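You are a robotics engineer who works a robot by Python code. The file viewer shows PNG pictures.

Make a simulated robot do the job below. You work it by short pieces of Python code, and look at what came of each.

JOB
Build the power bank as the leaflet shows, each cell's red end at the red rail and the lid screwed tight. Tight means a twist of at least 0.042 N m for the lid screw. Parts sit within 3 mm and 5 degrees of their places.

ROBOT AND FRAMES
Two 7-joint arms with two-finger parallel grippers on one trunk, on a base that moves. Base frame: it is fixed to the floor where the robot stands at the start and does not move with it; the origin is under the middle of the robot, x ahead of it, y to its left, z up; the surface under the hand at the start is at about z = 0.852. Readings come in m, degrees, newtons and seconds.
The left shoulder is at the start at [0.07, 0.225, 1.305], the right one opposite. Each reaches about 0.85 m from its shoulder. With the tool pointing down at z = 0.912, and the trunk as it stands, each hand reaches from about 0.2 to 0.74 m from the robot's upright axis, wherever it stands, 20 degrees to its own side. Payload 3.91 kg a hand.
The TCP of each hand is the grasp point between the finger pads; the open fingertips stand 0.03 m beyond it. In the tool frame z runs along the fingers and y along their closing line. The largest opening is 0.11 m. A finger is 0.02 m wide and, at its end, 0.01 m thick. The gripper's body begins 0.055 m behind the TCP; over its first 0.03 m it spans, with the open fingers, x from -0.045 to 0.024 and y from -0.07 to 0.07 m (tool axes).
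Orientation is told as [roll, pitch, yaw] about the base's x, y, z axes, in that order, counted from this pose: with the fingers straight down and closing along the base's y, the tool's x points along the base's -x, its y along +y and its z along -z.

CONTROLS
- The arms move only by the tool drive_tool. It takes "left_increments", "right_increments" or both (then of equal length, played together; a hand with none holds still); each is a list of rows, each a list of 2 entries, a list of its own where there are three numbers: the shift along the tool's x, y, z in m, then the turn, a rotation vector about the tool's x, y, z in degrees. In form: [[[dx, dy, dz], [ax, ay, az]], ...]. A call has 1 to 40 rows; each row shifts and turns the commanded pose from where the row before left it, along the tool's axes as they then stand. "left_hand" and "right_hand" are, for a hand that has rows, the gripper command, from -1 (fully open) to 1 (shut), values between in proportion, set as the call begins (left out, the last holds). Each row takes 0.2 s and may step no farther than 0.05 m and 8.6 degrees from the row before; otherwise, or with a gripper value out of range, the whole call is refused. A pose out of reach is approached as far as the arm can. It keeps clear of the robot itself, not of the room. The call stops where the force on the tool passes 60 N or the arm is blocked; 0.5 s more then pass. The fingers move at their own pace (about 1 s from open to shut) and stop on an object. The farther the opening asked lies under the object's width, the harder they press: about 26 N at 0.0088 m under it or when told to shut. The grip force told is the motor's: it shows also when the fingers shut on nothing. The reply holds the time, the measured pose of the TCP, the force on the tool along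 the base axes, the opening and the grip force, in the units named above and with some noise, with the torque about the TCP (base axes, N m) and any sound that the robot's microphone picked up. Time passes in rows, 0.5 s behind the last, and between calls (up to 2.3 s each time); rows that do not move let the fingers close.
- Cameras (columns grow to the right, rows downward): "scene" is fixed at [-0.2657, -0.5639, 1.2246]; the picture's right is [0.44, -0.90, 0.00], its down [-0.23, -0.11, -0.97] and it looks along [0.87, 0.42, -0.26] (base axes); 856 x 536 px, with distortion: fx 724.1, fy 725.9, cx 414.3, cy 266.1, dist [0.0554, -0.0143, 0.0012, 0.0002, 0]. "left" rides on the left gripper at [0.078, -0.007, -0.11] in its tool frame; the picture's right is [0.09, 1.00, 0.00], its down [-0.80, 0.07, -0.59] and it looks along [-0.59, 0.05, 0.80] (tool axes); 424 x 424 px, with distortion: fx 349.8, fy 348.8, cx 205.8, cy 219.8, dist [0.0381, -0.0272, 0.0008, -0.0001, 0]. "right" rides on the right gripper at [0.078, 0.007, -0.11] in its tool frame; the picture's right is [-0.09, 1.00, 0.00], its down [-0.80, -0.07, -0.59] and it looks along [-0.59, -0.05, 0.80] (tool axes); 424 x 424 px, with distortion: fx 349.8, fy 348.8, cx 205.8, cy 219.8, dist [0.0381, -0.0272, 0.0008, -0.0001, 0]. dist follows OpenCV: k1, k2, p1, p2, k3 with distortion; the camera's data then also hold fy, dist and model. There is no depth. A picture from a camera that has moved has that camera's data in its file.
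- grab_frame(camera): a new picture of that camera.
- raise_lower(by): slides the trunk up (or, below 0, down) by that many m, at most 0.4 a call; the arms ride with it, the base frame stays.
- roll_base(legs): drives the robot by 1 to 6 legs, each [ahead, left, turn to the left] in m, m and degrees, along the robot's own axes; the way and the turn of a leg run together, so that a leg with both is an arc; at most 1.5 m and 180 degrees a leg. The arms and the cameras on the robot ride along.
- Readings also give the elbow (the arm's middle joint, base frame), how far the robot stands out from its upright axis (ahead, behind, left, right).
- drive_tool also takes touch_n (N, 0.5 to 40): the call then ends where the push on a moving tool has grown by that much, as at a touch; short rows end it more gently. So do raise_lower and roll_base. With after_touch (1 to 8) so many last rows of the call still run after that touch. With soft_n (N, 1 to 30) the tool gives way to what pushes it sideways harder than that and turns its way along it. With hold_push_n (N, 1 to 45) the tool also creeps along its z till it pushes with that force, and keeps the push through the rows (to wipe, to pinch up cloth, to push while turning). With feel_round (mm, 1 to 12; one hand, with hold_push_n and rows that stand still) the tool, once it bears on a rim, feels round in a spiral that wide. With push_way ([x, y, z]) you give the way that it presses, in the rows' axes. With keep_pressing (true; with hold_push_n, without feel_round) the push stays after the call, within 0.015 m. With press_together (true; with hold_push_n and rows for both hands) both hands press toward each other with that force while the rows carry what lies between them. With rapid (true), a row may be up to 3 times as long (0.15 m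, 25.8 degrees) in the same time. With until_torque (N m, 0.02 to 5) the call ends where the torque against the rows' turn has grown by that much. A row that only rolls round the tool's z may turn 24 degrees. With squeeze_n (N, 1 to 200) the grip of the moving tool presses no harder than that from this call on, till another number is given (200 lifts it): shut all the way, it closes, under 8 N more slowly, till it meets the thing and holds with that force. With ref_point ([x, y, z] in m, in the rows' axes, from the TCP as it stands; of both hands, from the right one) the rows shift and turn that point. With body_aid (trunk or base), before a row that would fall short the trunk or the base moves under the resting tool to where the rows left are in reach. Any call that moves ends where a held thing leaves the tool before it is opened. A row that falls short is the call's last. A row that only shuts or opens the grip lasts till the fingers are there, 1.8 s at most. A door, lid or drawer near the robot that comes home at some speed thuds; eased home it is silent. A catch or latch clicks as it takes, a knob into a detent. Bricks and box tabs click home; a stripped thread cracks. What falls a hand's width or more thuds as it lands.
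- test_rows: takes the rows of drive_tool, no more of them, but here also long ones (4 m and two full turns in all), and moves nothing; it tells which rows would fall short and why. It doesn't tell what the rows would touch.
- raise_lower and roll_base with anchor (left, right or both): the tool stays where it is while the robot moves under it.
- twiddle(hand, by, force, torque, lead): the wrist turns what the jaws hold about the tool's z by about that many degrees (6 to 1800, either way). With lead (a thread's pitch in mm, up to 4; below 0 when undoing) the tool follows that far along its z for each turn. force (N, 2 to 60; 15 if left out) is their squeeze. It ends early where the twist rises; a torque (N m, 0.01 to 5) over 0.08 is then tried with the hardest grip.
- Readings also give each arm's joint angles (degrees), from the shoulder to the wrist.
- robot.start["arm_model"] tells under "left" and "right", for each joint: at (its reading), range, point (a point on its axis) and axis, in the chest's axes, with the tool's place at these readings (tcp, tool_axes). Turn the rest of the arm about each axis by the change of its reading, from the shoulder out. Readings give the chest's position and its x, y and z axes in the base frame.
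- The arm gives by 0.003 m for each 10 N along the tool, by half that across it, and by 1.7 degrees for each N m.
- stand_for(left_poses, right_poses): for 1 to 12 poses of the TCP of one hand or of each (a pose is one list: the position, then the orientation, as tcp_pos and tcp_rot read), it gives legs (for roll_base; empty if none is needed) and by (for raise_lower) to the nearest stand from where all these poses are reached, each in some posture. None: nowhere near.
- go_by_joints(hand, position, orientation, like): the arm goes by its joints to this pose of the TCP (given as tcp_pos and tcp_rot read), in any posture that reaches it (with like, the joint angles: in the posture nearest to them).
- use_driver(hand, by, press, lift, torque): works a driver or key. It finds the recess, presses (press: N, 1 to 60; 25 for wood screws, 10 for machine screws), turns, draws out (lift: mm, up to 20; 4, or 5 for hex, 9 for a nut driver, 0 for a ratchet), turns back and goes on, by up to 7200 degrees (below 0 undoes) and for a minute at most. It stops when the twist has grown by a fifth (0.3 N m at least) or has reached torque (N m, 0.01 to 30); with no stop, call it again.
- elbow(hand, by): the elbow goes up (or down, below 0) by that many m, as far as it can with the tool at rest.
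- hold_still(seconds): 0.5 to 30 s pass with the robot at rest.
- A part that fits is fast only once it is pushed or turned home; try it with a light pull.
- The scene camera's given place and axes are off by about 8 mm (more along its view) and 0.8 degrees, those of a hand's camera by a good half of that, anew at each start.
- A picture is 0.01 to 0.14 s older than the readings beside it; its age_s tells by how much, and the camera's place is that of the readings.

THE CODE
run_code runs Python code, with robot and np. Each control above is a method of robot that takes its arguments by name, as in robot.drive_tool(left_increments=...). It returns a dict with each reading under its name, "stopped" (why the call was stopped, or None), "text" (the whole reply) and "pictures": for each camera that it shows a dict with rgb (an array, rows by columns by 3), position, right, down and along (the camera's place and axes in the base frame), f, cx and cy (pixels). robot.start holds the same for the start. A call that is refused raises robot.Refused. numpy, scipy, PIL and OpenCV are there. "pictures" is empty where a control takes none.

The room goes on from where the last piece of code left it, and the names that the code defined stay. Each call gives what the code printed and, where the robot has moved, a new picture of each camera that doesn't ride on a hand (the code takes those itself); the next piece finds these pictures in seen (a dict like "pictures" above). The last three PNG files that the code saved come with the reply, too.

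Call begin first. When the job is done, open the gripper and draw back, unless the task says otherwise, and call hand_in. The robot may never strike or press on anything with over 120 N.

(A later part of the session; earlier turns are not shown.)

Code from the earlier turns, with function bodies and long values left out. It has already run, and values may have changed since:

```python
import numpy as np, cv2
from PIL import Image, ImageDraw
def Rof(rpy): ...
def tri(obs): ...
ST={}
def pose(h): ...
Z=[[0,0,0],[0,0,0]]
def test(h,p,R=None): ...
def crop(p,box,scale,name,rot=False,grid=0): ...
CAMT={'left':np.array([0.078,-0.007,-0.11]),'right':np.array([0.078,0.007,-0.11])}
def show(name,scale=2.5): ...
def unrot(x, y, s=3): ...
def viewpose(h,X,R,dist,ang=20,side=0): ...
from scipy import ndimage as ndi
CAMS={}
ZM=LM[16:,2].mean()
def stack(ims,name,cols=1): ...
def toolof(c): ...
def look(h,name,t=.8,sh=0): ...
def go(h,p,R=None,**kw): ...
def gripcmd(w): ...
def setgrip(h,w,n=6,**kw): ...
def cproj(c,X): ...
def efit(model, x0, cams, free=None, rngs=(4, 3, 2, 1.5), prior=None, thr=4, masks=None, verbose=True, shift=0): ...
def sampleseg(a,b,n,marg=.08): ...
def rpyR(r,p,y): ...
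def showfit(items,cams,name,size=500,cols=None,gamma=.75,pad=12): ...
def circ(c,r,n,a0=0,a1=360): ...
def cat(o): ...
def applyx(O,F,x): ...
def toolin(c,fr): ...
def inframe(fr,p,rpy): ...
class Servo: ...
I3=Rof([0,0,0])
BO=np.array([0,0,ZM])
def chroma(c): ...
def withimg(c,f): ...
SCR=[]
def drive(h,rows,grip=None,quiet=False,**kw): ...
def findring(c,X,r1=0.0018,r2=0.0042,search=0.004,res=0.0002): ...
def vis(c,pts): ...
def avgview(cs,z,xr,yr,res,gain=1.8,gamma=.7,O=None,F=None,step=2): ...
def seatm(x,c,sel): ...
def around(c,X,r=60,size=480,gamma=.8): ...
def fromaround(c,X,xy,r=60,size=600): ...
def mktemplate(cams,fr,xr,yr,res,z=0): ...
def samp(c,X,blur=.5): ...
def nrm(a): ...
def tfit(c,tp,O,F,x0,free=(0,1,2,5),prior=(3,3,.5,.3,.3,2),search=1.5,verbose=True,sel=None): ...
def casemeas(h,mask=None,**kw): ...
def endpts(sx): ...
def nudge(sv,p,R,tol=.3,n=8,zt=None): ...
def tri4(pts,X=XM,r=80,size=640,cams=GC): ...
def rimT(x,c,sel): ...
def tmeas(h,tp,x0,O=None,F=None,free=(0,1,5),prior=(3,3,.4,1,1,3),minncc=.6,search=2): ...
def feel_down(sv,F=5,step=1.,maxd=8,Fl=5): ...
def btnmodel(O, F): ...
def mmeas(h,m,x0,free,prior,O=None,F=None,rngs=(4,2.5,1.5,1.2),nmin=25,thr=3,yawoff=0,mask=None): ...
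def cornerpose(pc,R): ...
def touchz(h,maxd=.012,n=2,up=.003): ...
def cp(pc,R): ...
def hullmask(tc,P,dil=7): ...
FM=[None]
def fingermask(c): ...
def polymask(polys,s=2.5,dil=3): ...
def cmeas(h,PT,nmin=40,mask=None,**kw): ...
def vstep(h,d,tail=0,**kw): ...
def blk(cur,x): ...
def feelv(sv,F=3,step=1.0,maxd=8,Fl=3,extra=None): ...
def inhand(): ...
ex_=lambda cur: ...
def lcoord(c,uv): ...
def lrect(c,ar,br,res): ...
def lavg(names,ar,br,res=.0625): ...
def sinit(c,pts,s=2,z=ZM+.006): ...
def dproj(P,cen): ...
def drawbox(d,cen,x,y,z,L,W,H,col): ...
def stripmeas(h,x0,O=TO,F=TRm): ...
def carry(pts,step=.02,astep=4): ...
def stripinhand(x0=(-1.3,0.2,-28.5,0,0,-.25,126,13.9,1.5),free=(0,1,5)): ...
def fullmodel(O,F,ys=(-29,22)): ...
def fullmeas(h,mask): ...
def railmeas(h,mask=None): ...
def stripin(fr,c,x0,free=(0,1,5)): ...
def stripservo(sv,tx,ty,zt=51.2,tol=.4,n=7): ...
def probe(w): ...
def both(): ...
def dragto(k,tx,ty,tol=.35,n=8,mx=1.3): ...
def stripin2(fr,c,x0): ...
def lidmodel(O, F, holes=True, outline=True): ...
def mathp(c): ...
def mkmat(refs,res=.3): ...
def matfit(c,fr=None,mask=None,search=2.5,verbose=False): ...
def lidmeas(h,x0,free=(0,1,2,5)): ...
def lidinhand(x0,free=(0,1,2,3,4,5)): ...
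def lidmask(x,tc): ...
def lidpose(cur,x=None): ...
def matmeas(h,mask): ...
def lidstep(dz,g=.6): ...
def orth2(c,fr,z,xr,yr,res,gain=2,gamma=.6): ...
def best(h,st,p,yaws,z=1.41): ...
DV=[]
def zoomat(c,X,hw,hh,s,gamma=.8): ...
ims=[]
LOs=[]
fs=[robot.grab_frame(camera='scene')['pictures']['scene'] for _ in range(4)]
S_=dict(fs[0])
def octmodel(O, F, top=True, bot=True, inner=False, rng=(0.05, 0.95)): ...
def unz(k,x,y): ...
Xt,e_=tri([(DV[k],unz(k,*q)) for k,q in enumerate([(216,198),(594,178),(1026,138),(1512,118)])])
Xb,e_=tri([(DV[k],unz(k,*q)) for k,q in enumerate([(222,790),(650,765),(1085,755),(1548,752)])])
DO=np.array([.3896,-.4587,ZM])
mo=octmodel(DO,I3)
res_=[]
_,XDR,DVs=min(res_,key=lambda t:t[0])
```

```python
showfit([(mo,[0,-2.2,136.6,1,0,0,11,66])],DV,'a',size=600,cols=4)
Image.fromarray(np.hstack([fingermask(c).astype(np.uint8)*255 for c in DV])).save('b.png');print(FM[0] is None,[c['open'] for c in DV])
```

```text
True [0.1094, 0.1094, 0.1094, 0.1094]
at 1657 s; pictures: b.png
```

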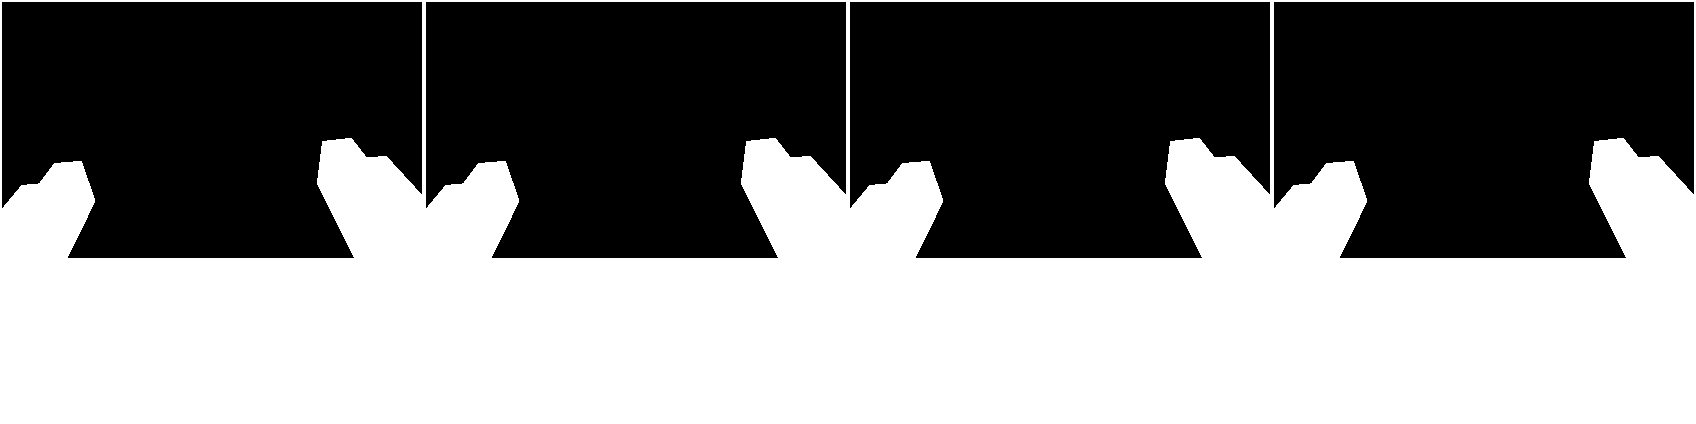

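```python
E3=np.eye(3)
mo=octmodel(DO,E3);res_=[]
for ph in(-20,-10,0,10,20):
    x=efit(mo,[0,-2.2,136.6,1,0,ph,11,66],DV,rngs=(4,3,2,1.5),shift=.4,thr=8,prior=[1.5,1.5,2,1.5,1.5,10,1,6]);res_.append((efit.med,x,efit.cams))
_,XDR,DVs=min(res_,key=lambda t:t[0])
showfit([(mo,XDR)],DVs,'a',size=700,cols=4)
```

```text
efit [ -0.03  -2.19 136.7    0.89   0.33 -25.76  11.91  67.32] n 350 med px 0.12 shift [[0.09, 0.32, 0.11], [-0.36, -0.47, -0.04], [-0.21, 0.23, 0.25], [0.5, -0.09, -0.33]]
efit [ -0.14  -2.23 137.18   1.01   0.19 -12.36  11.77  68.77] n 351 med px 0.3 shift [[0.41, -0.04, -0.26], [-0.12, -0.35, 0.01], [-0.21, 0.1, 0.36], [-0.06, 0.3, -0.12]]
efit [ -0.07  -2.16 137.55   1.     0.07  -5.99  11.58  69.7 ] n 352 med px 0.27 shift [[0.32, 0.01, -0.07], [-0.13, -0.31, -0.04], [-0.33, -0.09, 0.04], [0.15, 0.39, 0.03]]
efit [ -0.05  -2.19 136.7    0.84  -0.41  19.48  11.91  67.33] n 350 med px 0.11 shift [[0.1, 0.33, 0.06], [-0.36, -0.49, 0.0], [-0.21, 0.23, 0.27], [0.48, -0.09, -0.33]]
efit [ -0.04  -2.19 136.7    0.86  -0.4   19.23  11.91  67.33] n 350 med px 0.12 shift [[0.09, 0.32, 0.1], [-0.36, -0.48, -0.03], [-0.21, 0.23, 0.25], [0.5, -0.09, -0.33]]
at 1657 s; pictures: a.png
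```

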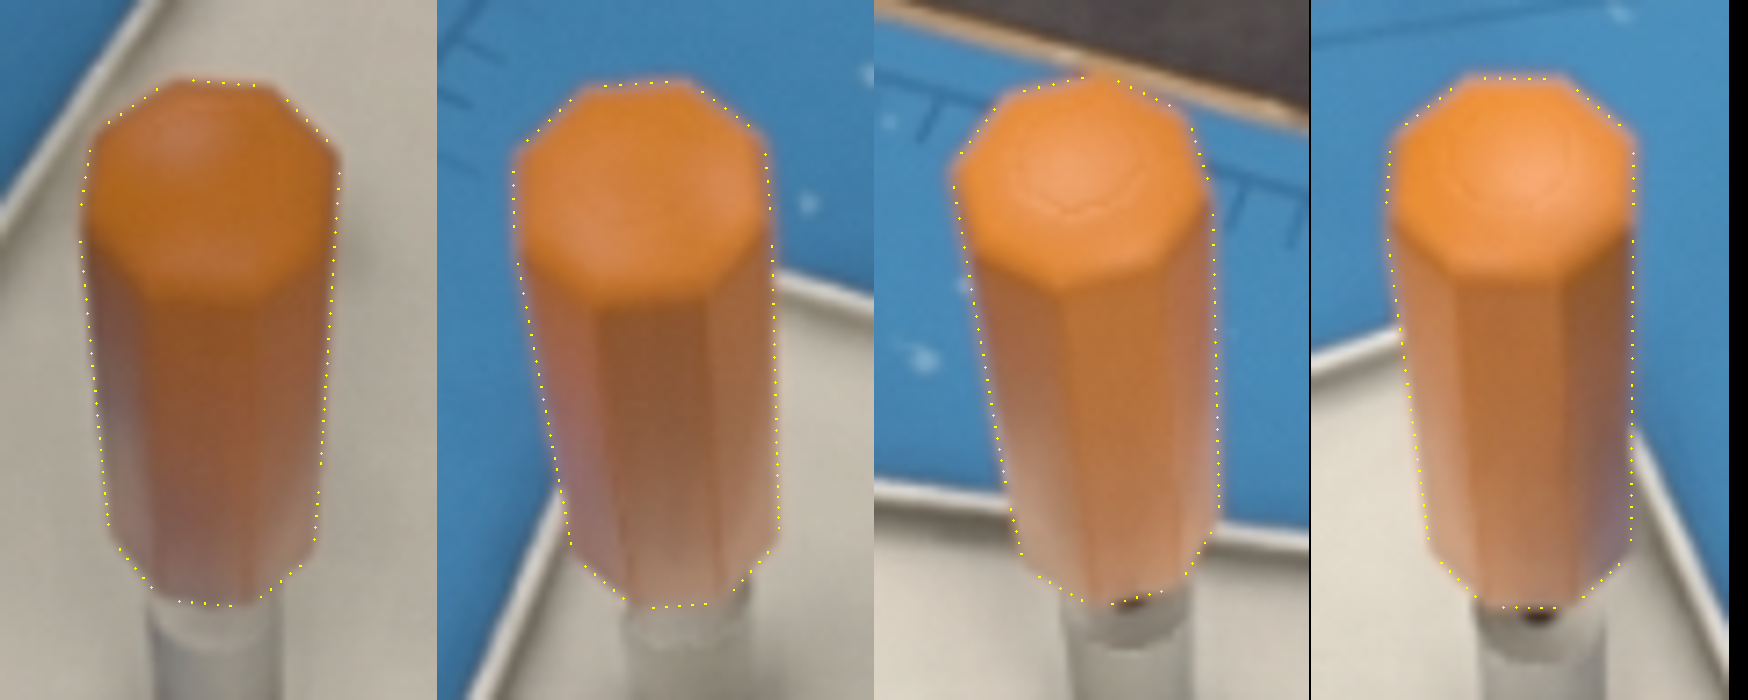

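```python
frd=applyx(DO,E3,XDR)
def drvmeas(h,x0,free=(0,1,2,3,4,5),prior=(2,2,.7,.25,.25,1,1,1),O=DO,F=E3):
    m=octmodel(O,F);st={'x':np.array(x0,float)}
    def meas():
        c=look(h,'K1');x=efit(m,st['x'],[c],free=free,rngs=(5,3,2,1.5),prior=prior,verbose=False,thr=8)
        meas.x=x;meas.c=c;meas.m=m;print('  drv',x[:6].round(2),'n',efit.n,'med',round(efit.med,2),'F',ST[h+'_mean force'],end=' ')
        assert efit.n>25
        return toolin(c,applyx(O,F,x))
    return meas
RD=Rof([0,0,90])
go('right',*inframe(frd,[0,0,72],[0,0,90]),grip=gripcmd(.05),quiet=True,squeeze_n=200)
go('right',*inframe(frd,[0,0,42],[0,0,90]),quiet=True,step=.01)
sd=Servo('right',drvmeas('right',XDR));sd.see();sd.see()
sd.to([0,0,10],RD,step=8);sd.see()
sd.to([0,0,-20],RD,step=8);sd.see()
sd.to([0,0,-35],RD,step=5);sd.see()
show('K1',2.5);showfit([(sd.meas.m,sd.meas.x)],[sd.meas.c],'a',size=700)
```

```text
drv [ -0.94  -1.64 136.42   0.84  -0.4   19.19] n 87 med 0.1 F [-0.02, -0.42, 0.12] seen [-0.18 -0.04 42.46] [ 0.27  0.06 90.33] est [-0.18 -0.04 42.46] [ 0.27  0.06 90.33]
  drv [ -0.84  -1.64 136.39   0.82  -0.4   19.13] n 88 med 0.09 F [0.14, -0.11, 0.0] seen [-0.17 -0.05 42.49] [ 0.23  0.04 90.39] est [-0.18 -0.04 42.47] [ 0.25  0.05 90.36]
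  drv [ -0.47  -2.15 136.51   0.85  -0.38  19.47] n 87 med 0.12 F [-0.12, -0.1, 0.11] seen [-0.44 -0.08  9.88] [-0.08 -0.01 89.97] est [-0.15 -0.03  9.96] [-0.03 -0.   89.99]
  drv [ -0.11  -2.18 136.68   0.93  -0.46  19.57] n 74 med 0.11 F [0.05, 0.04, -0.22] seen [ -0.14  -0.64 -20.75] [-0.07  0.04 89.86] est [ -0.03  -0.16 -20.19] [-0.02  0.01 89.96]
  drv [  0.42  -2.27 137.23   0.85  -0.43  19.28] n 61 med 0.09 F [0.06, -0.02, 0.23] seen [  0.35  -0.25 -36.57] [-0.13 -0.07 90.14] est [  0.07  -0.05 -35.31] [-0.03 -0.01 90.03]
at 1669 s; pictures: scene, K1.png, a.png
```

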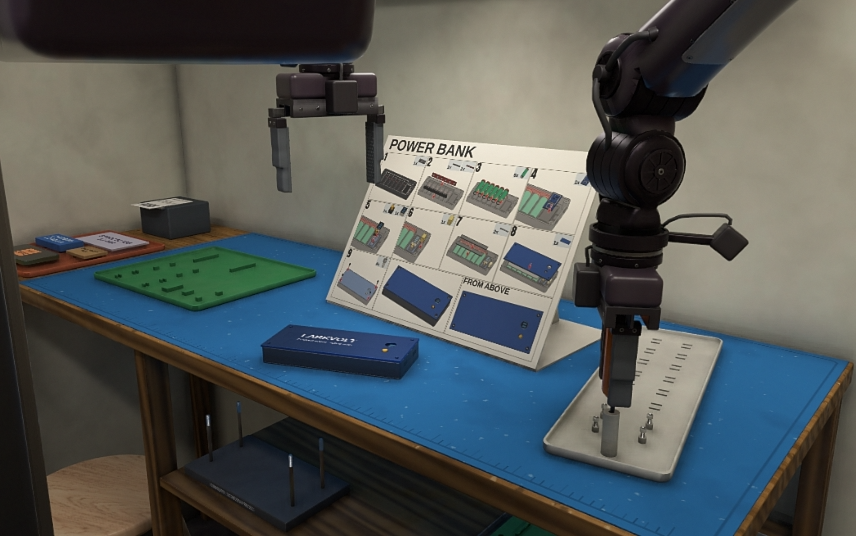

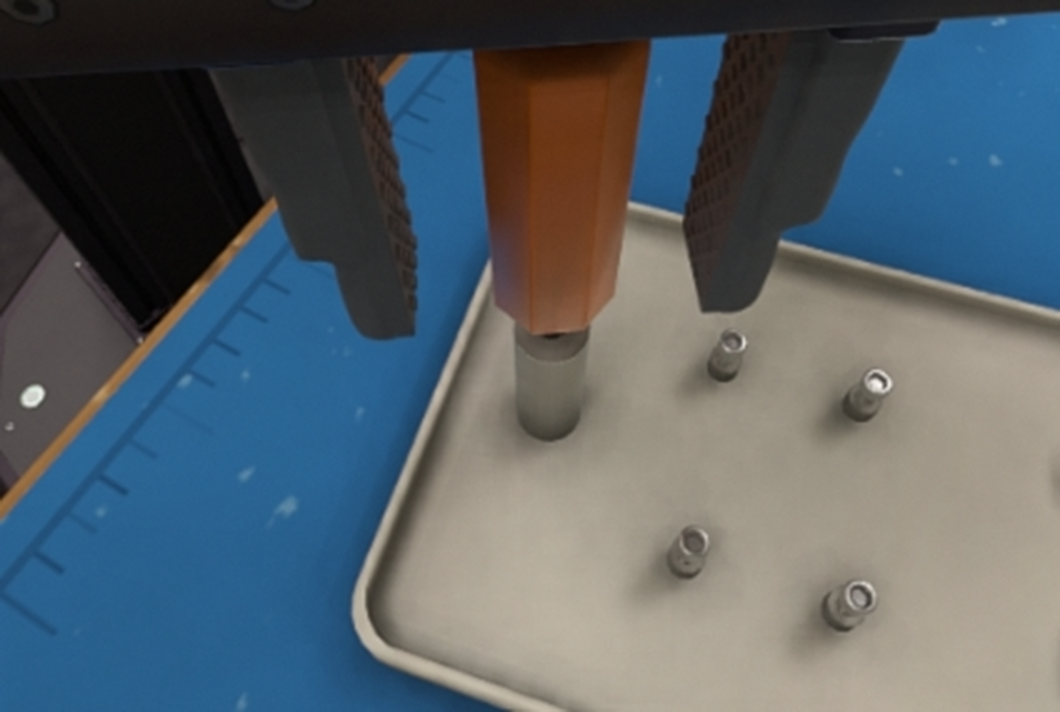

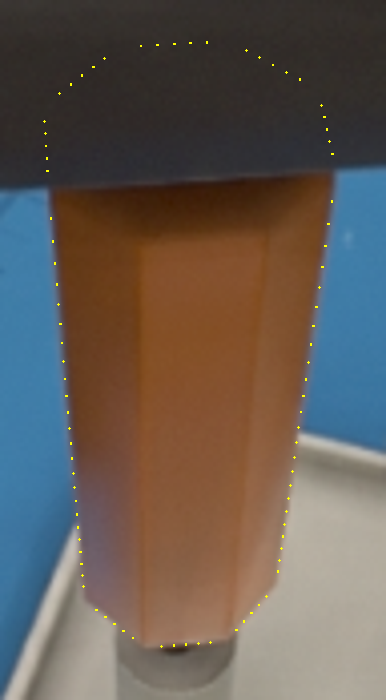

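```python
CAMS['DG0']=CAMS['K1']
setgrip('right',0.030,n=3,quiet=True)
setgrip('right',None,n=6,squeeze_n=200)
c=look('right','DG1');print(ST['right_mean force']);DGP=toolof(c);DGR=pose('right')
for d in(3,10,20,20,15):
    r=drive('right',[[[0,0,-d/2000],[0,0,0]]]*2+[Z,Z],quiet=True);print(d,r['right_tcp_pos'],r['right_mean force'],r['right_opening'])
c=look('right','DG2',sh=2.5)
fs=[robot.grab_frame(camera='scene')['pictures']['scene'] for _ in range(3)]
S_=dict(fs[0]);S_['rgb']=np.mean([f_['rgb'] for f_ in fs],0).astype(np.uint8);crop(S_,(575,310,675,470),7,'b',grid=10)
```

```text
right p=[ 0.3893 -0.4613  0.9532] rot=[-0.2, -0.9, 109.4] F=[0.4, -0.2, 0.5] T=[0.02, 0.02, 0.04] open=0.0231 gf=25.9 j=[82.6, 12.0, -118.1, 84.8, -59.1, -4.1, 23.8]
[-0.14, 0.21, -0.2]
3 [0.3895, -0.4609, 0.9551] [0.19, 0.47, -0.35] 0.0231
10 [0.3895, -0.4613, 0.9678] [0.37, 1.35, -0.47] 0.0231
20 [0.389, -0.4628, 0.9858] [0.15, 0.27, -0.11] 0.0231
20 [0.3882, -0.46, 1.0061] [-0.49, -0.24, -0.25] 0.0231
15 [0.3888, -0.4617, 1.021] [0.03, -0.57, -0.33] 0.0231
at 1679 s; pictures: scene, DG2.png, b.png
```

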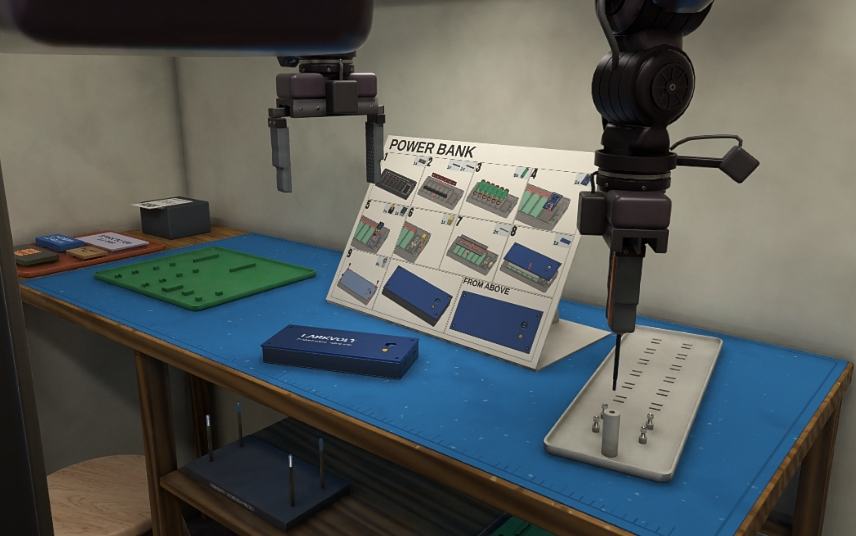

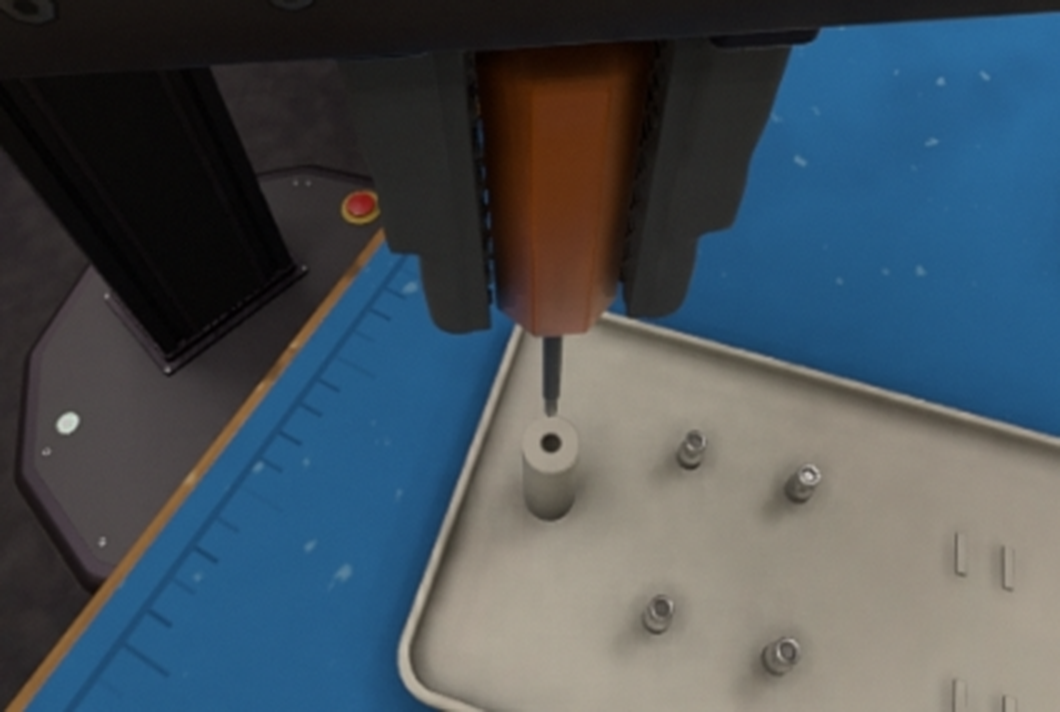

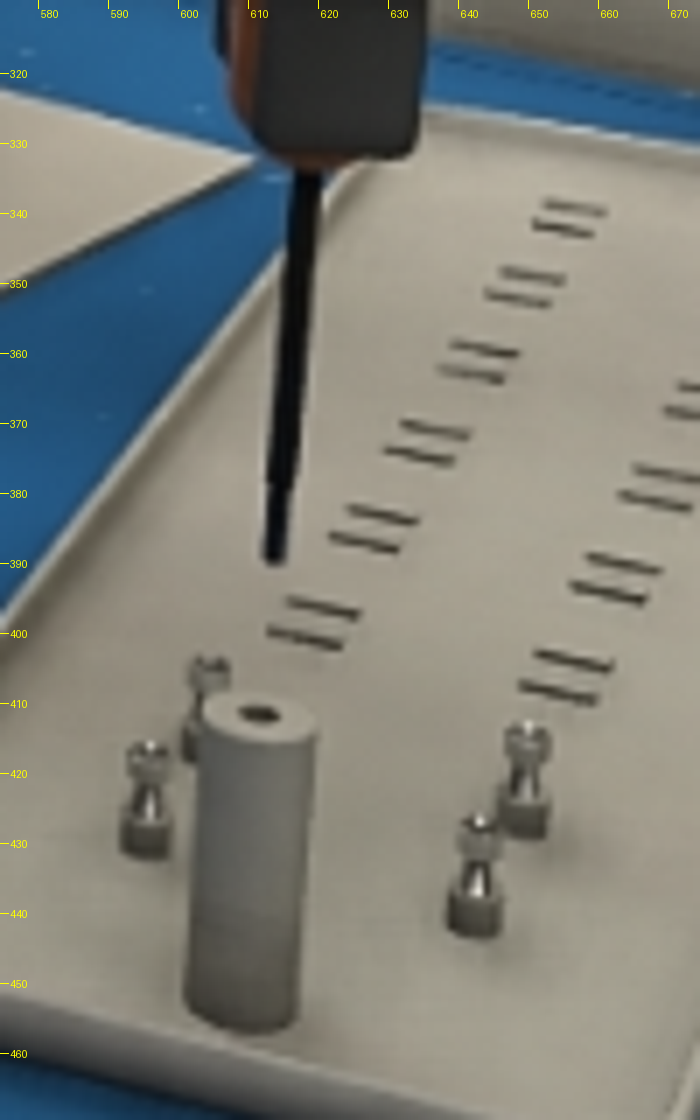

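```python
Rv=Rof([0,0,109.4])
carry_=lambda h,pts,step=.025,astep=5:[go(h,p_,R_,quiet=True,step=step,astep=astep) for p_,R_ in pts]
carry_('right',[([.385,-.47,1.05],Rv),([.29,-.72,1.08],Rof([0,0,80]))]);print(ST['right_tcp_pos'],ST['right_joint angles'],ST['right_opening'])
go('left',[0.46,-0.28,1.02],Rof([0,0,-130]),quiet=True)
Xs4=np.mean(SCR,0);SVW=[]
for yaw in(-130,-200,-265):
    R_=Rof([0,0,yaw]);p_=Xs4+R_@np.array([.0,.007,0]);p_[2]=.95
    print(test('left',p_,R_));go('left',p_,R_,quiet=True);SVW.append(look('left',f'SW{len(SVW)}',t=1))
stack([Image.fromarray(c['rgb']).crop((0,0,424,290)).resize((848,580),Image.LANCZOS).rotate(180) for c in SVW],'a',2)
stack([zoomat(c,np.array(s_)-[0,0,.005],14,18,11) for c in SVW for s_ in SCR],'b',4)
```

```text
[0.2899, -0.7178, 1.0801] [101.6, 54.6, -118.0, 97.7, -70.6, 4.0, 22.0] 0.0231
every row is in reach
every row is in reach
every row is in reach
at 1695 s; pictures: scene, a.png, b.png
```

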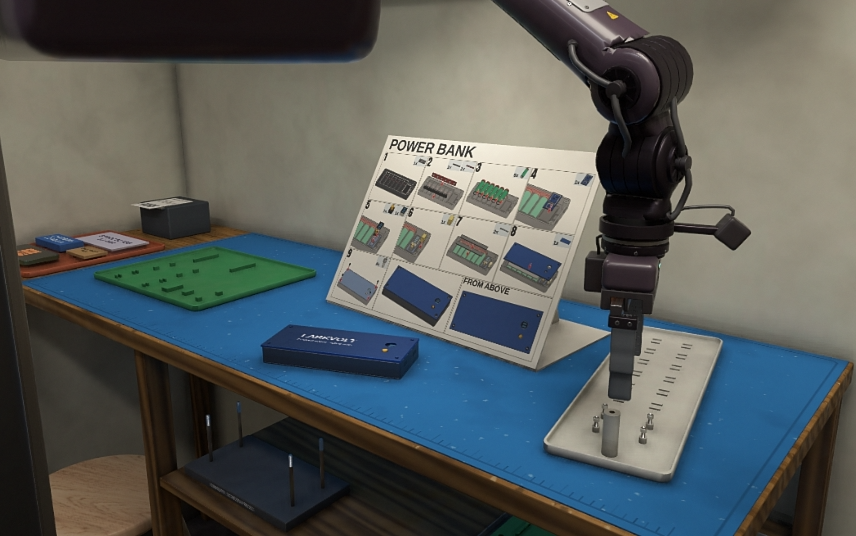

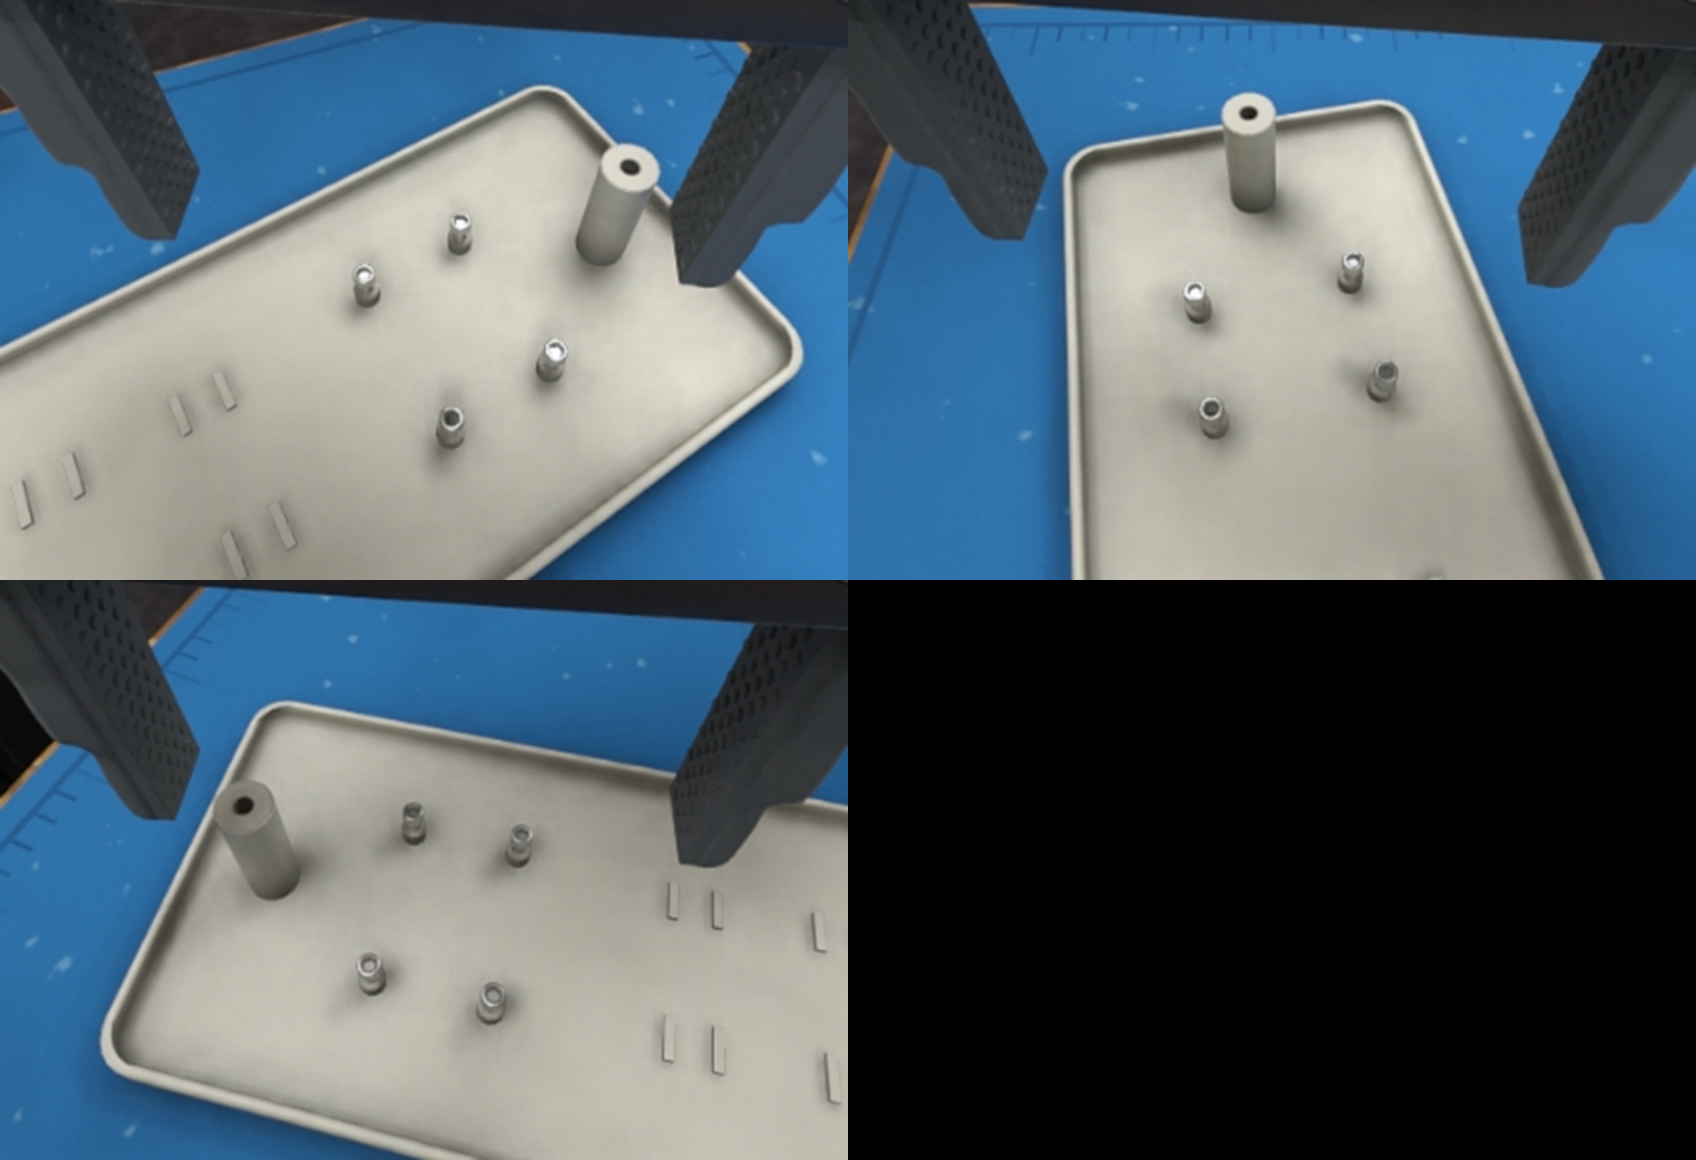

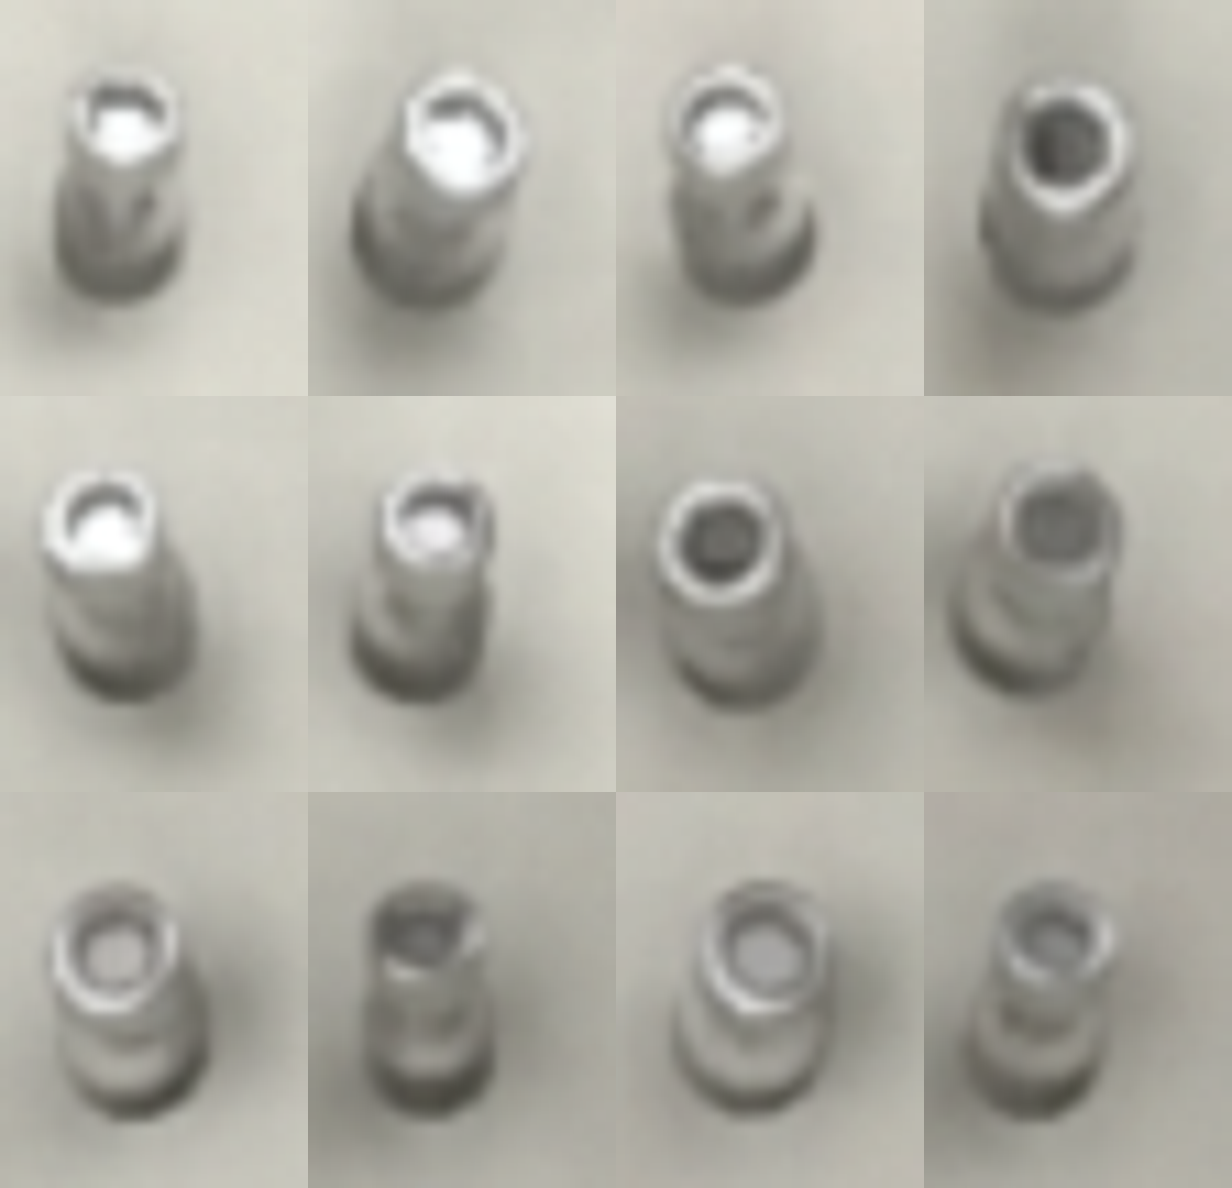

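```python
pk=[[(124,118),(464,132),(727,122),(1068,145)],[(102,524),(438,520),(720,542),(1060,522)],[(116,948),(428,932),(766,948),(1056,936)]]
SH=[]
for j,s_ in enumerate(SCR):
    ob=[]
    for k,c in enumerate(SVW):
        lo=np.round(cproj(c,np.array(s_)-[0,0,.005])[0]-[14,18]);x,y=pk[k][j]
        ob.append((c,lo+np.array([28-(x-308*j)/11,36-(y-396*k)/11])-.5))
    X_,e_=tri(ob);SH.append(X_);print(X_,(X_[2]-ZM)*1000,e_)
TUBE,e_=tri([(SVW[0],unrot(630,167,2)),(SVW[1],unrot(1249-848,113,2)),(SVW[2],unrot(243,805-580,2))]);print(TUBE,e_)
# leaning view: camera low
R_=Rof([0,-35,-110]);p_=viewpose('left',SH[3]-[0,0,.005],R_,.17,25);print(p_,R_[:,2],p_+R_@CAMT['left'])
go('left',[.47,-.40,.97],Rof([0,0,-150]),quiet=True)
print(test('left',p_,R_))
```

```text
[ 0.4268 -0.4852  0.8716] 19.56571229264381 [array([-1.2,  1.1]), array([-0.8, -0.6]), array([-0.9, -0.9])]
[ 0.4292 -0.4373  0.8718] 19.777847168632068 [array([-1. ,  1.1]), array([-0.7, -0.7]), array([-0.4, -0.5])]
[ 0.4606 -0.4869  0.8716] 19.49828446141011 [array([-1.4,  1.2]), array([-1. , -0.9]), array([-0.9, -0.9])]
[ 0.463  -0.4389  0.8715] 19.43459720860652 [array([-1.4,  1.4]), array([-0.9, -1. ]), array([-0.6, -0.4])]
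[ 0.3873 -0.459   0.8946] [array([-0.7,  0.7]), array([-0.5,  0. ]), array([-0.7, -0.9])]
[ 0.4765 -0.4223  0.9061] [-0.1962 -0.539  -0.8192] [ 0.5133 -0.3006  0.9515]
every row is in reach
at 1698 s; pictures: scene
```

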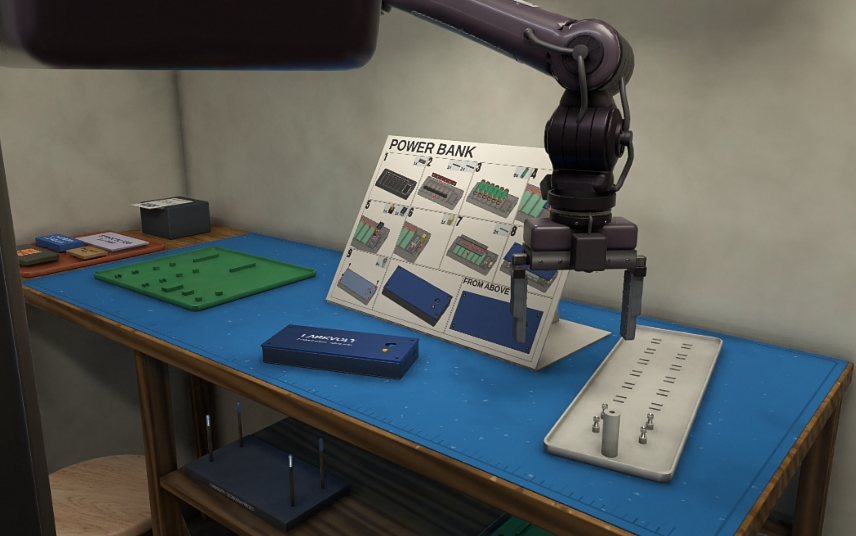

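```python
p_=p_+np.array([0,0,.012])
go('left',p_+np.array([0,0,.04]),R_,quiet=True);go('left',p_,R_,quiet=True,step=.015)
c=look('left','SL0',t=1,sh=2)
ims=[]
for X_ in SH:
    I=zoomat(c,X_-[0,0,.008],16,26,13);lo=zoomat.lo;d=ImageDraw.Draw(I)
    for dz in range(0,20,2):
        u=cproj(c,X_-[0,0,dz/1000])[0];x,y=(np.array([32,52])-(u-lo+.5))*13;d.line([(x-4,y),(x+4,y)],fill=(255,0,0));d.text((x+110,y-5),str(dz),fill=(255,0,0))
    ims.append(I)
stack(ims,'a',4)
go('left',p_+np.array([0,0,.04]),R_,quiet=True)
```

```text
at 1703 s; pictures: scene, SL0.png, a.png
```

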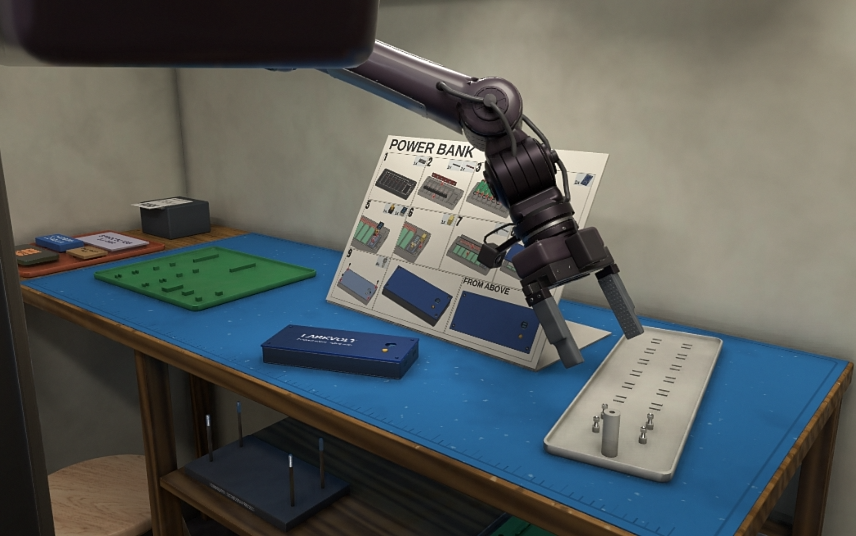

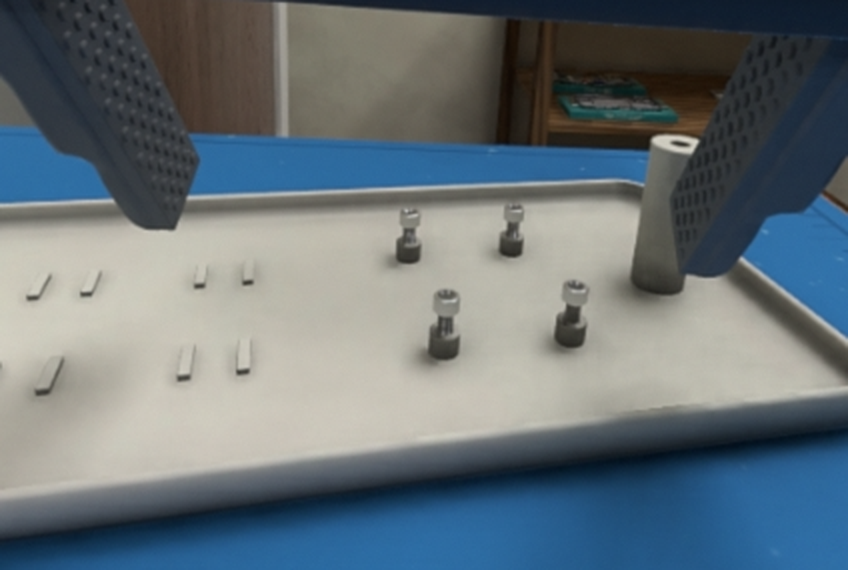

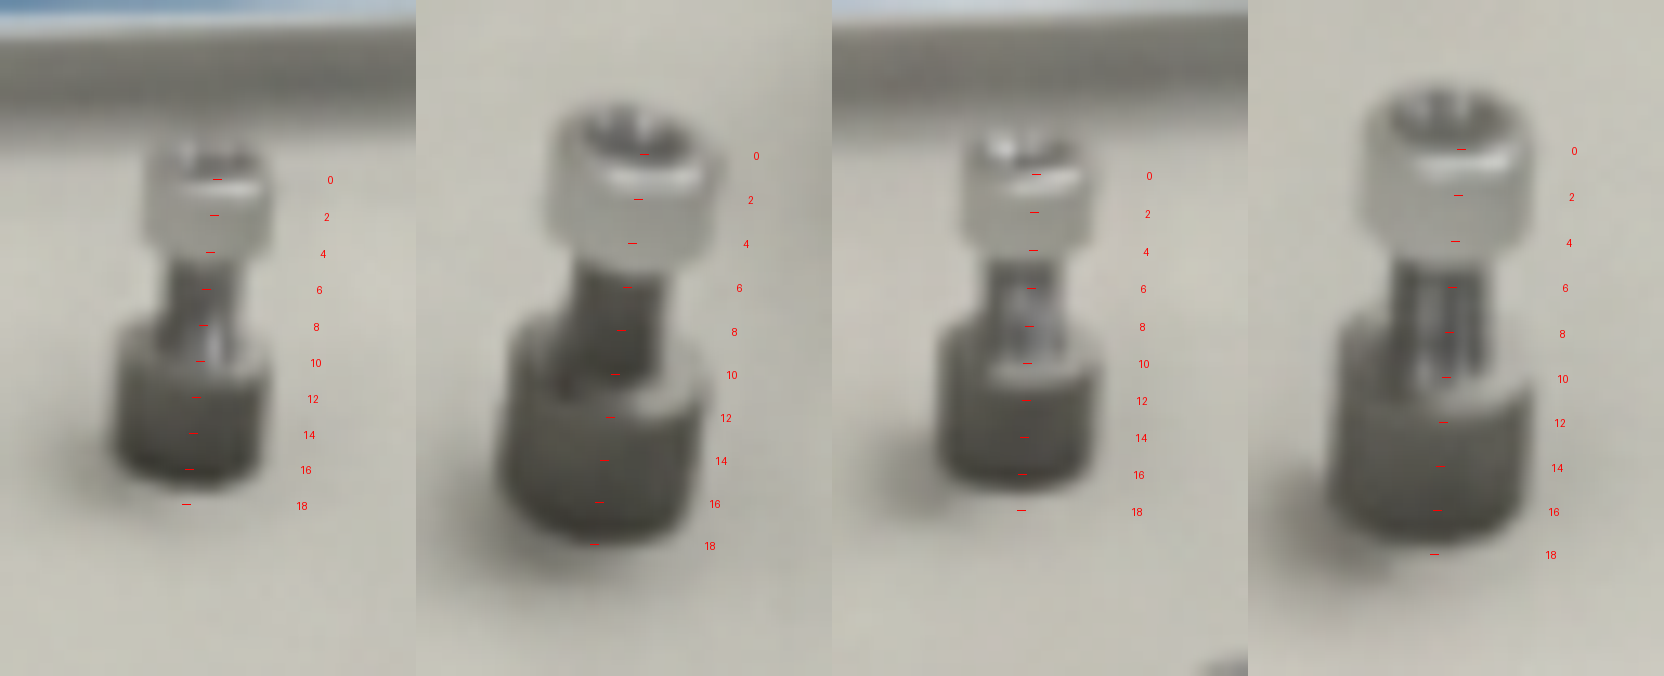

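```python
def cylsil(cen,R,r,z0,z1,campos,n):
    v=R.T@(np.array(campos)-cen)*1000;a=np.arctan2(v[1],v[0]);th=np.arccos(r/np.hypot(v[0],v[1]))
    return [sampleseg([r*np.cos(a+s*th),r*np.sin(a+s*th),z0],[r*np.cos(a+s*th),r*np.sin(a+s*th),z1],n,.1) for s in(1,-1)],np.degrees(a)
def scrmodel(O,F,holder=True):
    # x: cx,cy,ztop,roll,pitch,yaw, head r, holder r, depth of the floor
    def m(x,c,sel):
        R=F@rpyR(*x[3:6]);cen=O+F@x[:3]/1000
        o,a=cylsil(cen,R,x[6],0,-4,c['position'],3);o.append(circ([0,0,0],x[6],12,a+95,a+265))
        if holder:
            o2,_=cylsil(cen,R,x[7],-x[8]+5.5,-x[8],c['position'],5);o+=o2+[circ([0,0,-x[8]],x[7],14,a-85,a+85)]
        P,T=cat(o);return cen+P@R.T/1000,T@R.T,0
    return m
XSC=[];msn=scrmodel(BO,E3)
for X_ in SH:
    m_=scrmodel(X_,E3)
    x=efit(m_,[0,0,0,0,0,0,3.2,3.75,16],SVW+[CAMS['SL0']],free=[0,1,2,6,7,8],rngs=(3,2,1.5,1.2),prior=[1,1,1.5,1,1,1,.3,.3,1],shift=.5,thr=3);XSC.append(x)
showfit([(m_,x)],efit.cams,'a',size=430,cols=4,pad=6)
```

```text
efit [-0.05 -0.06 -1.04  0.    0.    0.    2.58  3.96 13.88] n 168 med px 0.18 shift [[-0.86, -0.2, 0.24], [0.36, 0.25, -0.18], [0.61, -0.18, -0.11], [-0.13, 0.15, 0.17]]
efit [ 0.05  0.04 -0.02  0.    0.    0.    3.06  3.92 15.31] n 168 med px 0.15 shift [[-0.87, -0.19, 0.37], [0.53, 0.3, 0.04], [0.61, -0.16, -0.2], [-0.31, 0.04, -0.2]]
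efit [ 0.13 -0.08 -0.16  0.    0.    0.    2.19  4.03 14.59] n 168 med px 0.14 shift [[-0.94, -0.22, 0.19], [0.51, 0.32, 0.02], [0.6, -0.26, -0.29], [-0.26, 0.18, 0.1]]
efit [ 0.16 -0.17  0.33  0.    0.    0.    3.23  3.97 15.3 ] n 168 med px 0.16 shift [[-1.11, -0.27, 0.32], [0.61, 0.38, -0.13], [0.61, -0.2, -0.12], [-0.24, 0.14, -0.1]]
at 1703 s; pictures: a.png
```

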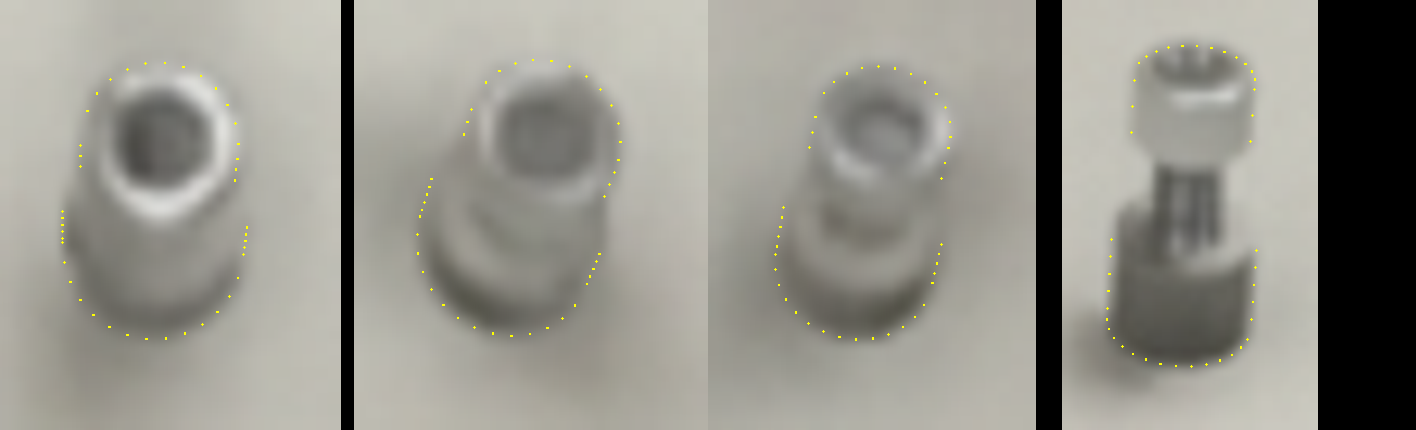

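```python
SHc=[X_+np.array([.0001,-.0001,.0003]) for X_ in SH];XS0=np.array([0,0,0,0,0,0,3.2,3.95,15.3])
def scrmeas(h,X_,dz=0):
    m=scrmodel(X_,E3);st={'x':XS0.copy()};st['x'][2]=dz
    def meas():
        c=look(h,'K1');best=None
        for ox,oy in((0,0),(1.5,0),(-1.5,0),(0,1.5),(0,-1.5)):
            x0=st['x'].copy();x0[:2]+=(ox,oy)
            x=efit(m,x0,[c],free=[0,1],rngs=(3,2,1.2),prior=[3,3,1,1,1,1,1,1,1],verbose=False,thr=3,masks=[meas.mask if meas.mask is not None else fingermask(c)])
            P,T,_=m(x,c,None);uv=cproj(c,P);t=cproj(c,P+T*1e-4)-uv;t/=np.linalg.norm(t,axis=1,keepdims=True);n=np.c_[-t[:,1],t[:,0]]
            g=c['rgb'].mean(2);s=np.abs(ndi.map_coordinates(g,(uv+n)[:,::-1].T,order=1)-ndi.map_coordinates(g,(uv-n)[:,::-1].T,order=1))
            sc=np.minimum(s,30).mean()
            if best is None or sc>best[0]: best=(sc,x,efit.n,efit.med)
        x=best[1];meas.x=x;meas.c=c;meas.m=m;print('  scr',x[:3].round(2),'sc',round(best[0],1),'n',best[2],'med',round(best[3],2),'F',ST[h+'_mean force'],end=' ')
        st['x'][:2]=.5*(st['x'][:2]+x[:2])
        return toolin(c,applyx(X_,E3,x))
    meas.mask=None
    return meas
RSY=Rof([0,0,-130])
go('left',SHc[3]+[0,0,.09],RSY,grip=gripcmd(.02),quiet=True)
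go('left',SHc[3]+[0,0,.042],RSY,quiet=True,step=.015)
sv=Servo('left',scrmeas('left',SHc[3]));sv.see()
sv.to([0,0,35],RSY,step=4);sv.see()
showfit([(sv.meas.m,sv.meas.x)],[sv.meas.c],'a',size=600,pad=25)
setgrip('left',None,n=5,squeeze_n=15,quiet=True)
zt=[]
for i in range(12):
    vstep('left',[0,0,-.7]);c=look('left','K1');z=(toolof(c)[0][2]-SHc[3][2])*1000;print(round(z,2),ST['left_mean force'])
    if ST['left_mean force'][2]>.8: break
for i in range(3): c=look('left','K1',t=.5);zt.append((toolof(c)[0][2]-SHc[3][2])*1000)
print(zt)
vstep('left',[0,0,5]);setgrip('left',.02,n=4,quiet=True);sv.est=None;sv.see()
```

```text
scr [-0.05  0.47  0.  ] sc 24.6 n 42 med 0.15 F [-0.1, 0.01, 0.17] seen [-0.42 -1.58 43.17] [  -0.32   -0.28 -130.02] est [-0.42 -1.58 43.17] [  -0.32   -0.28 -130.02]
  scr [0.39 1.06 0.  ] sc 25.3 n 42 med 0.15 F [0.31, -0.03, -0.04] seen [ 0.26  0.56 34.55] [   0.2     0.06 -129.87] est [ 0.13  0.28 34.78] [   0.1     0.03 -129.94]
34.0 [0.0, 0.17, 0.28]
32.93 [-0.04, 0.32, 0.16]
33.42 [0.08, 0.17, -0.07]
33.42 [-0.04, 0.09, 0.24]
30.9 [-0.34, 0.16, 0.21]
30.9 [-0.12, -0.29, -0.13]
30.49 [0.14, 0.36, 0.96]
[np.float64(30.4431401544476), np.float64(30.4431401544476), np.float64(30.44404541744994)]
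  scr [-0.16  0.53  0.  ] sc 24.1 n 42 med 0.13 F [-0.16, -0.24, -0.01] seen [-0.35  0.1  35.63] [   0.3     0.04 -129.99] est [-0.35  0.1  35.63] [   0.3     0.04 -129.99]
at 1725 s; pictures: scene, a.png
```

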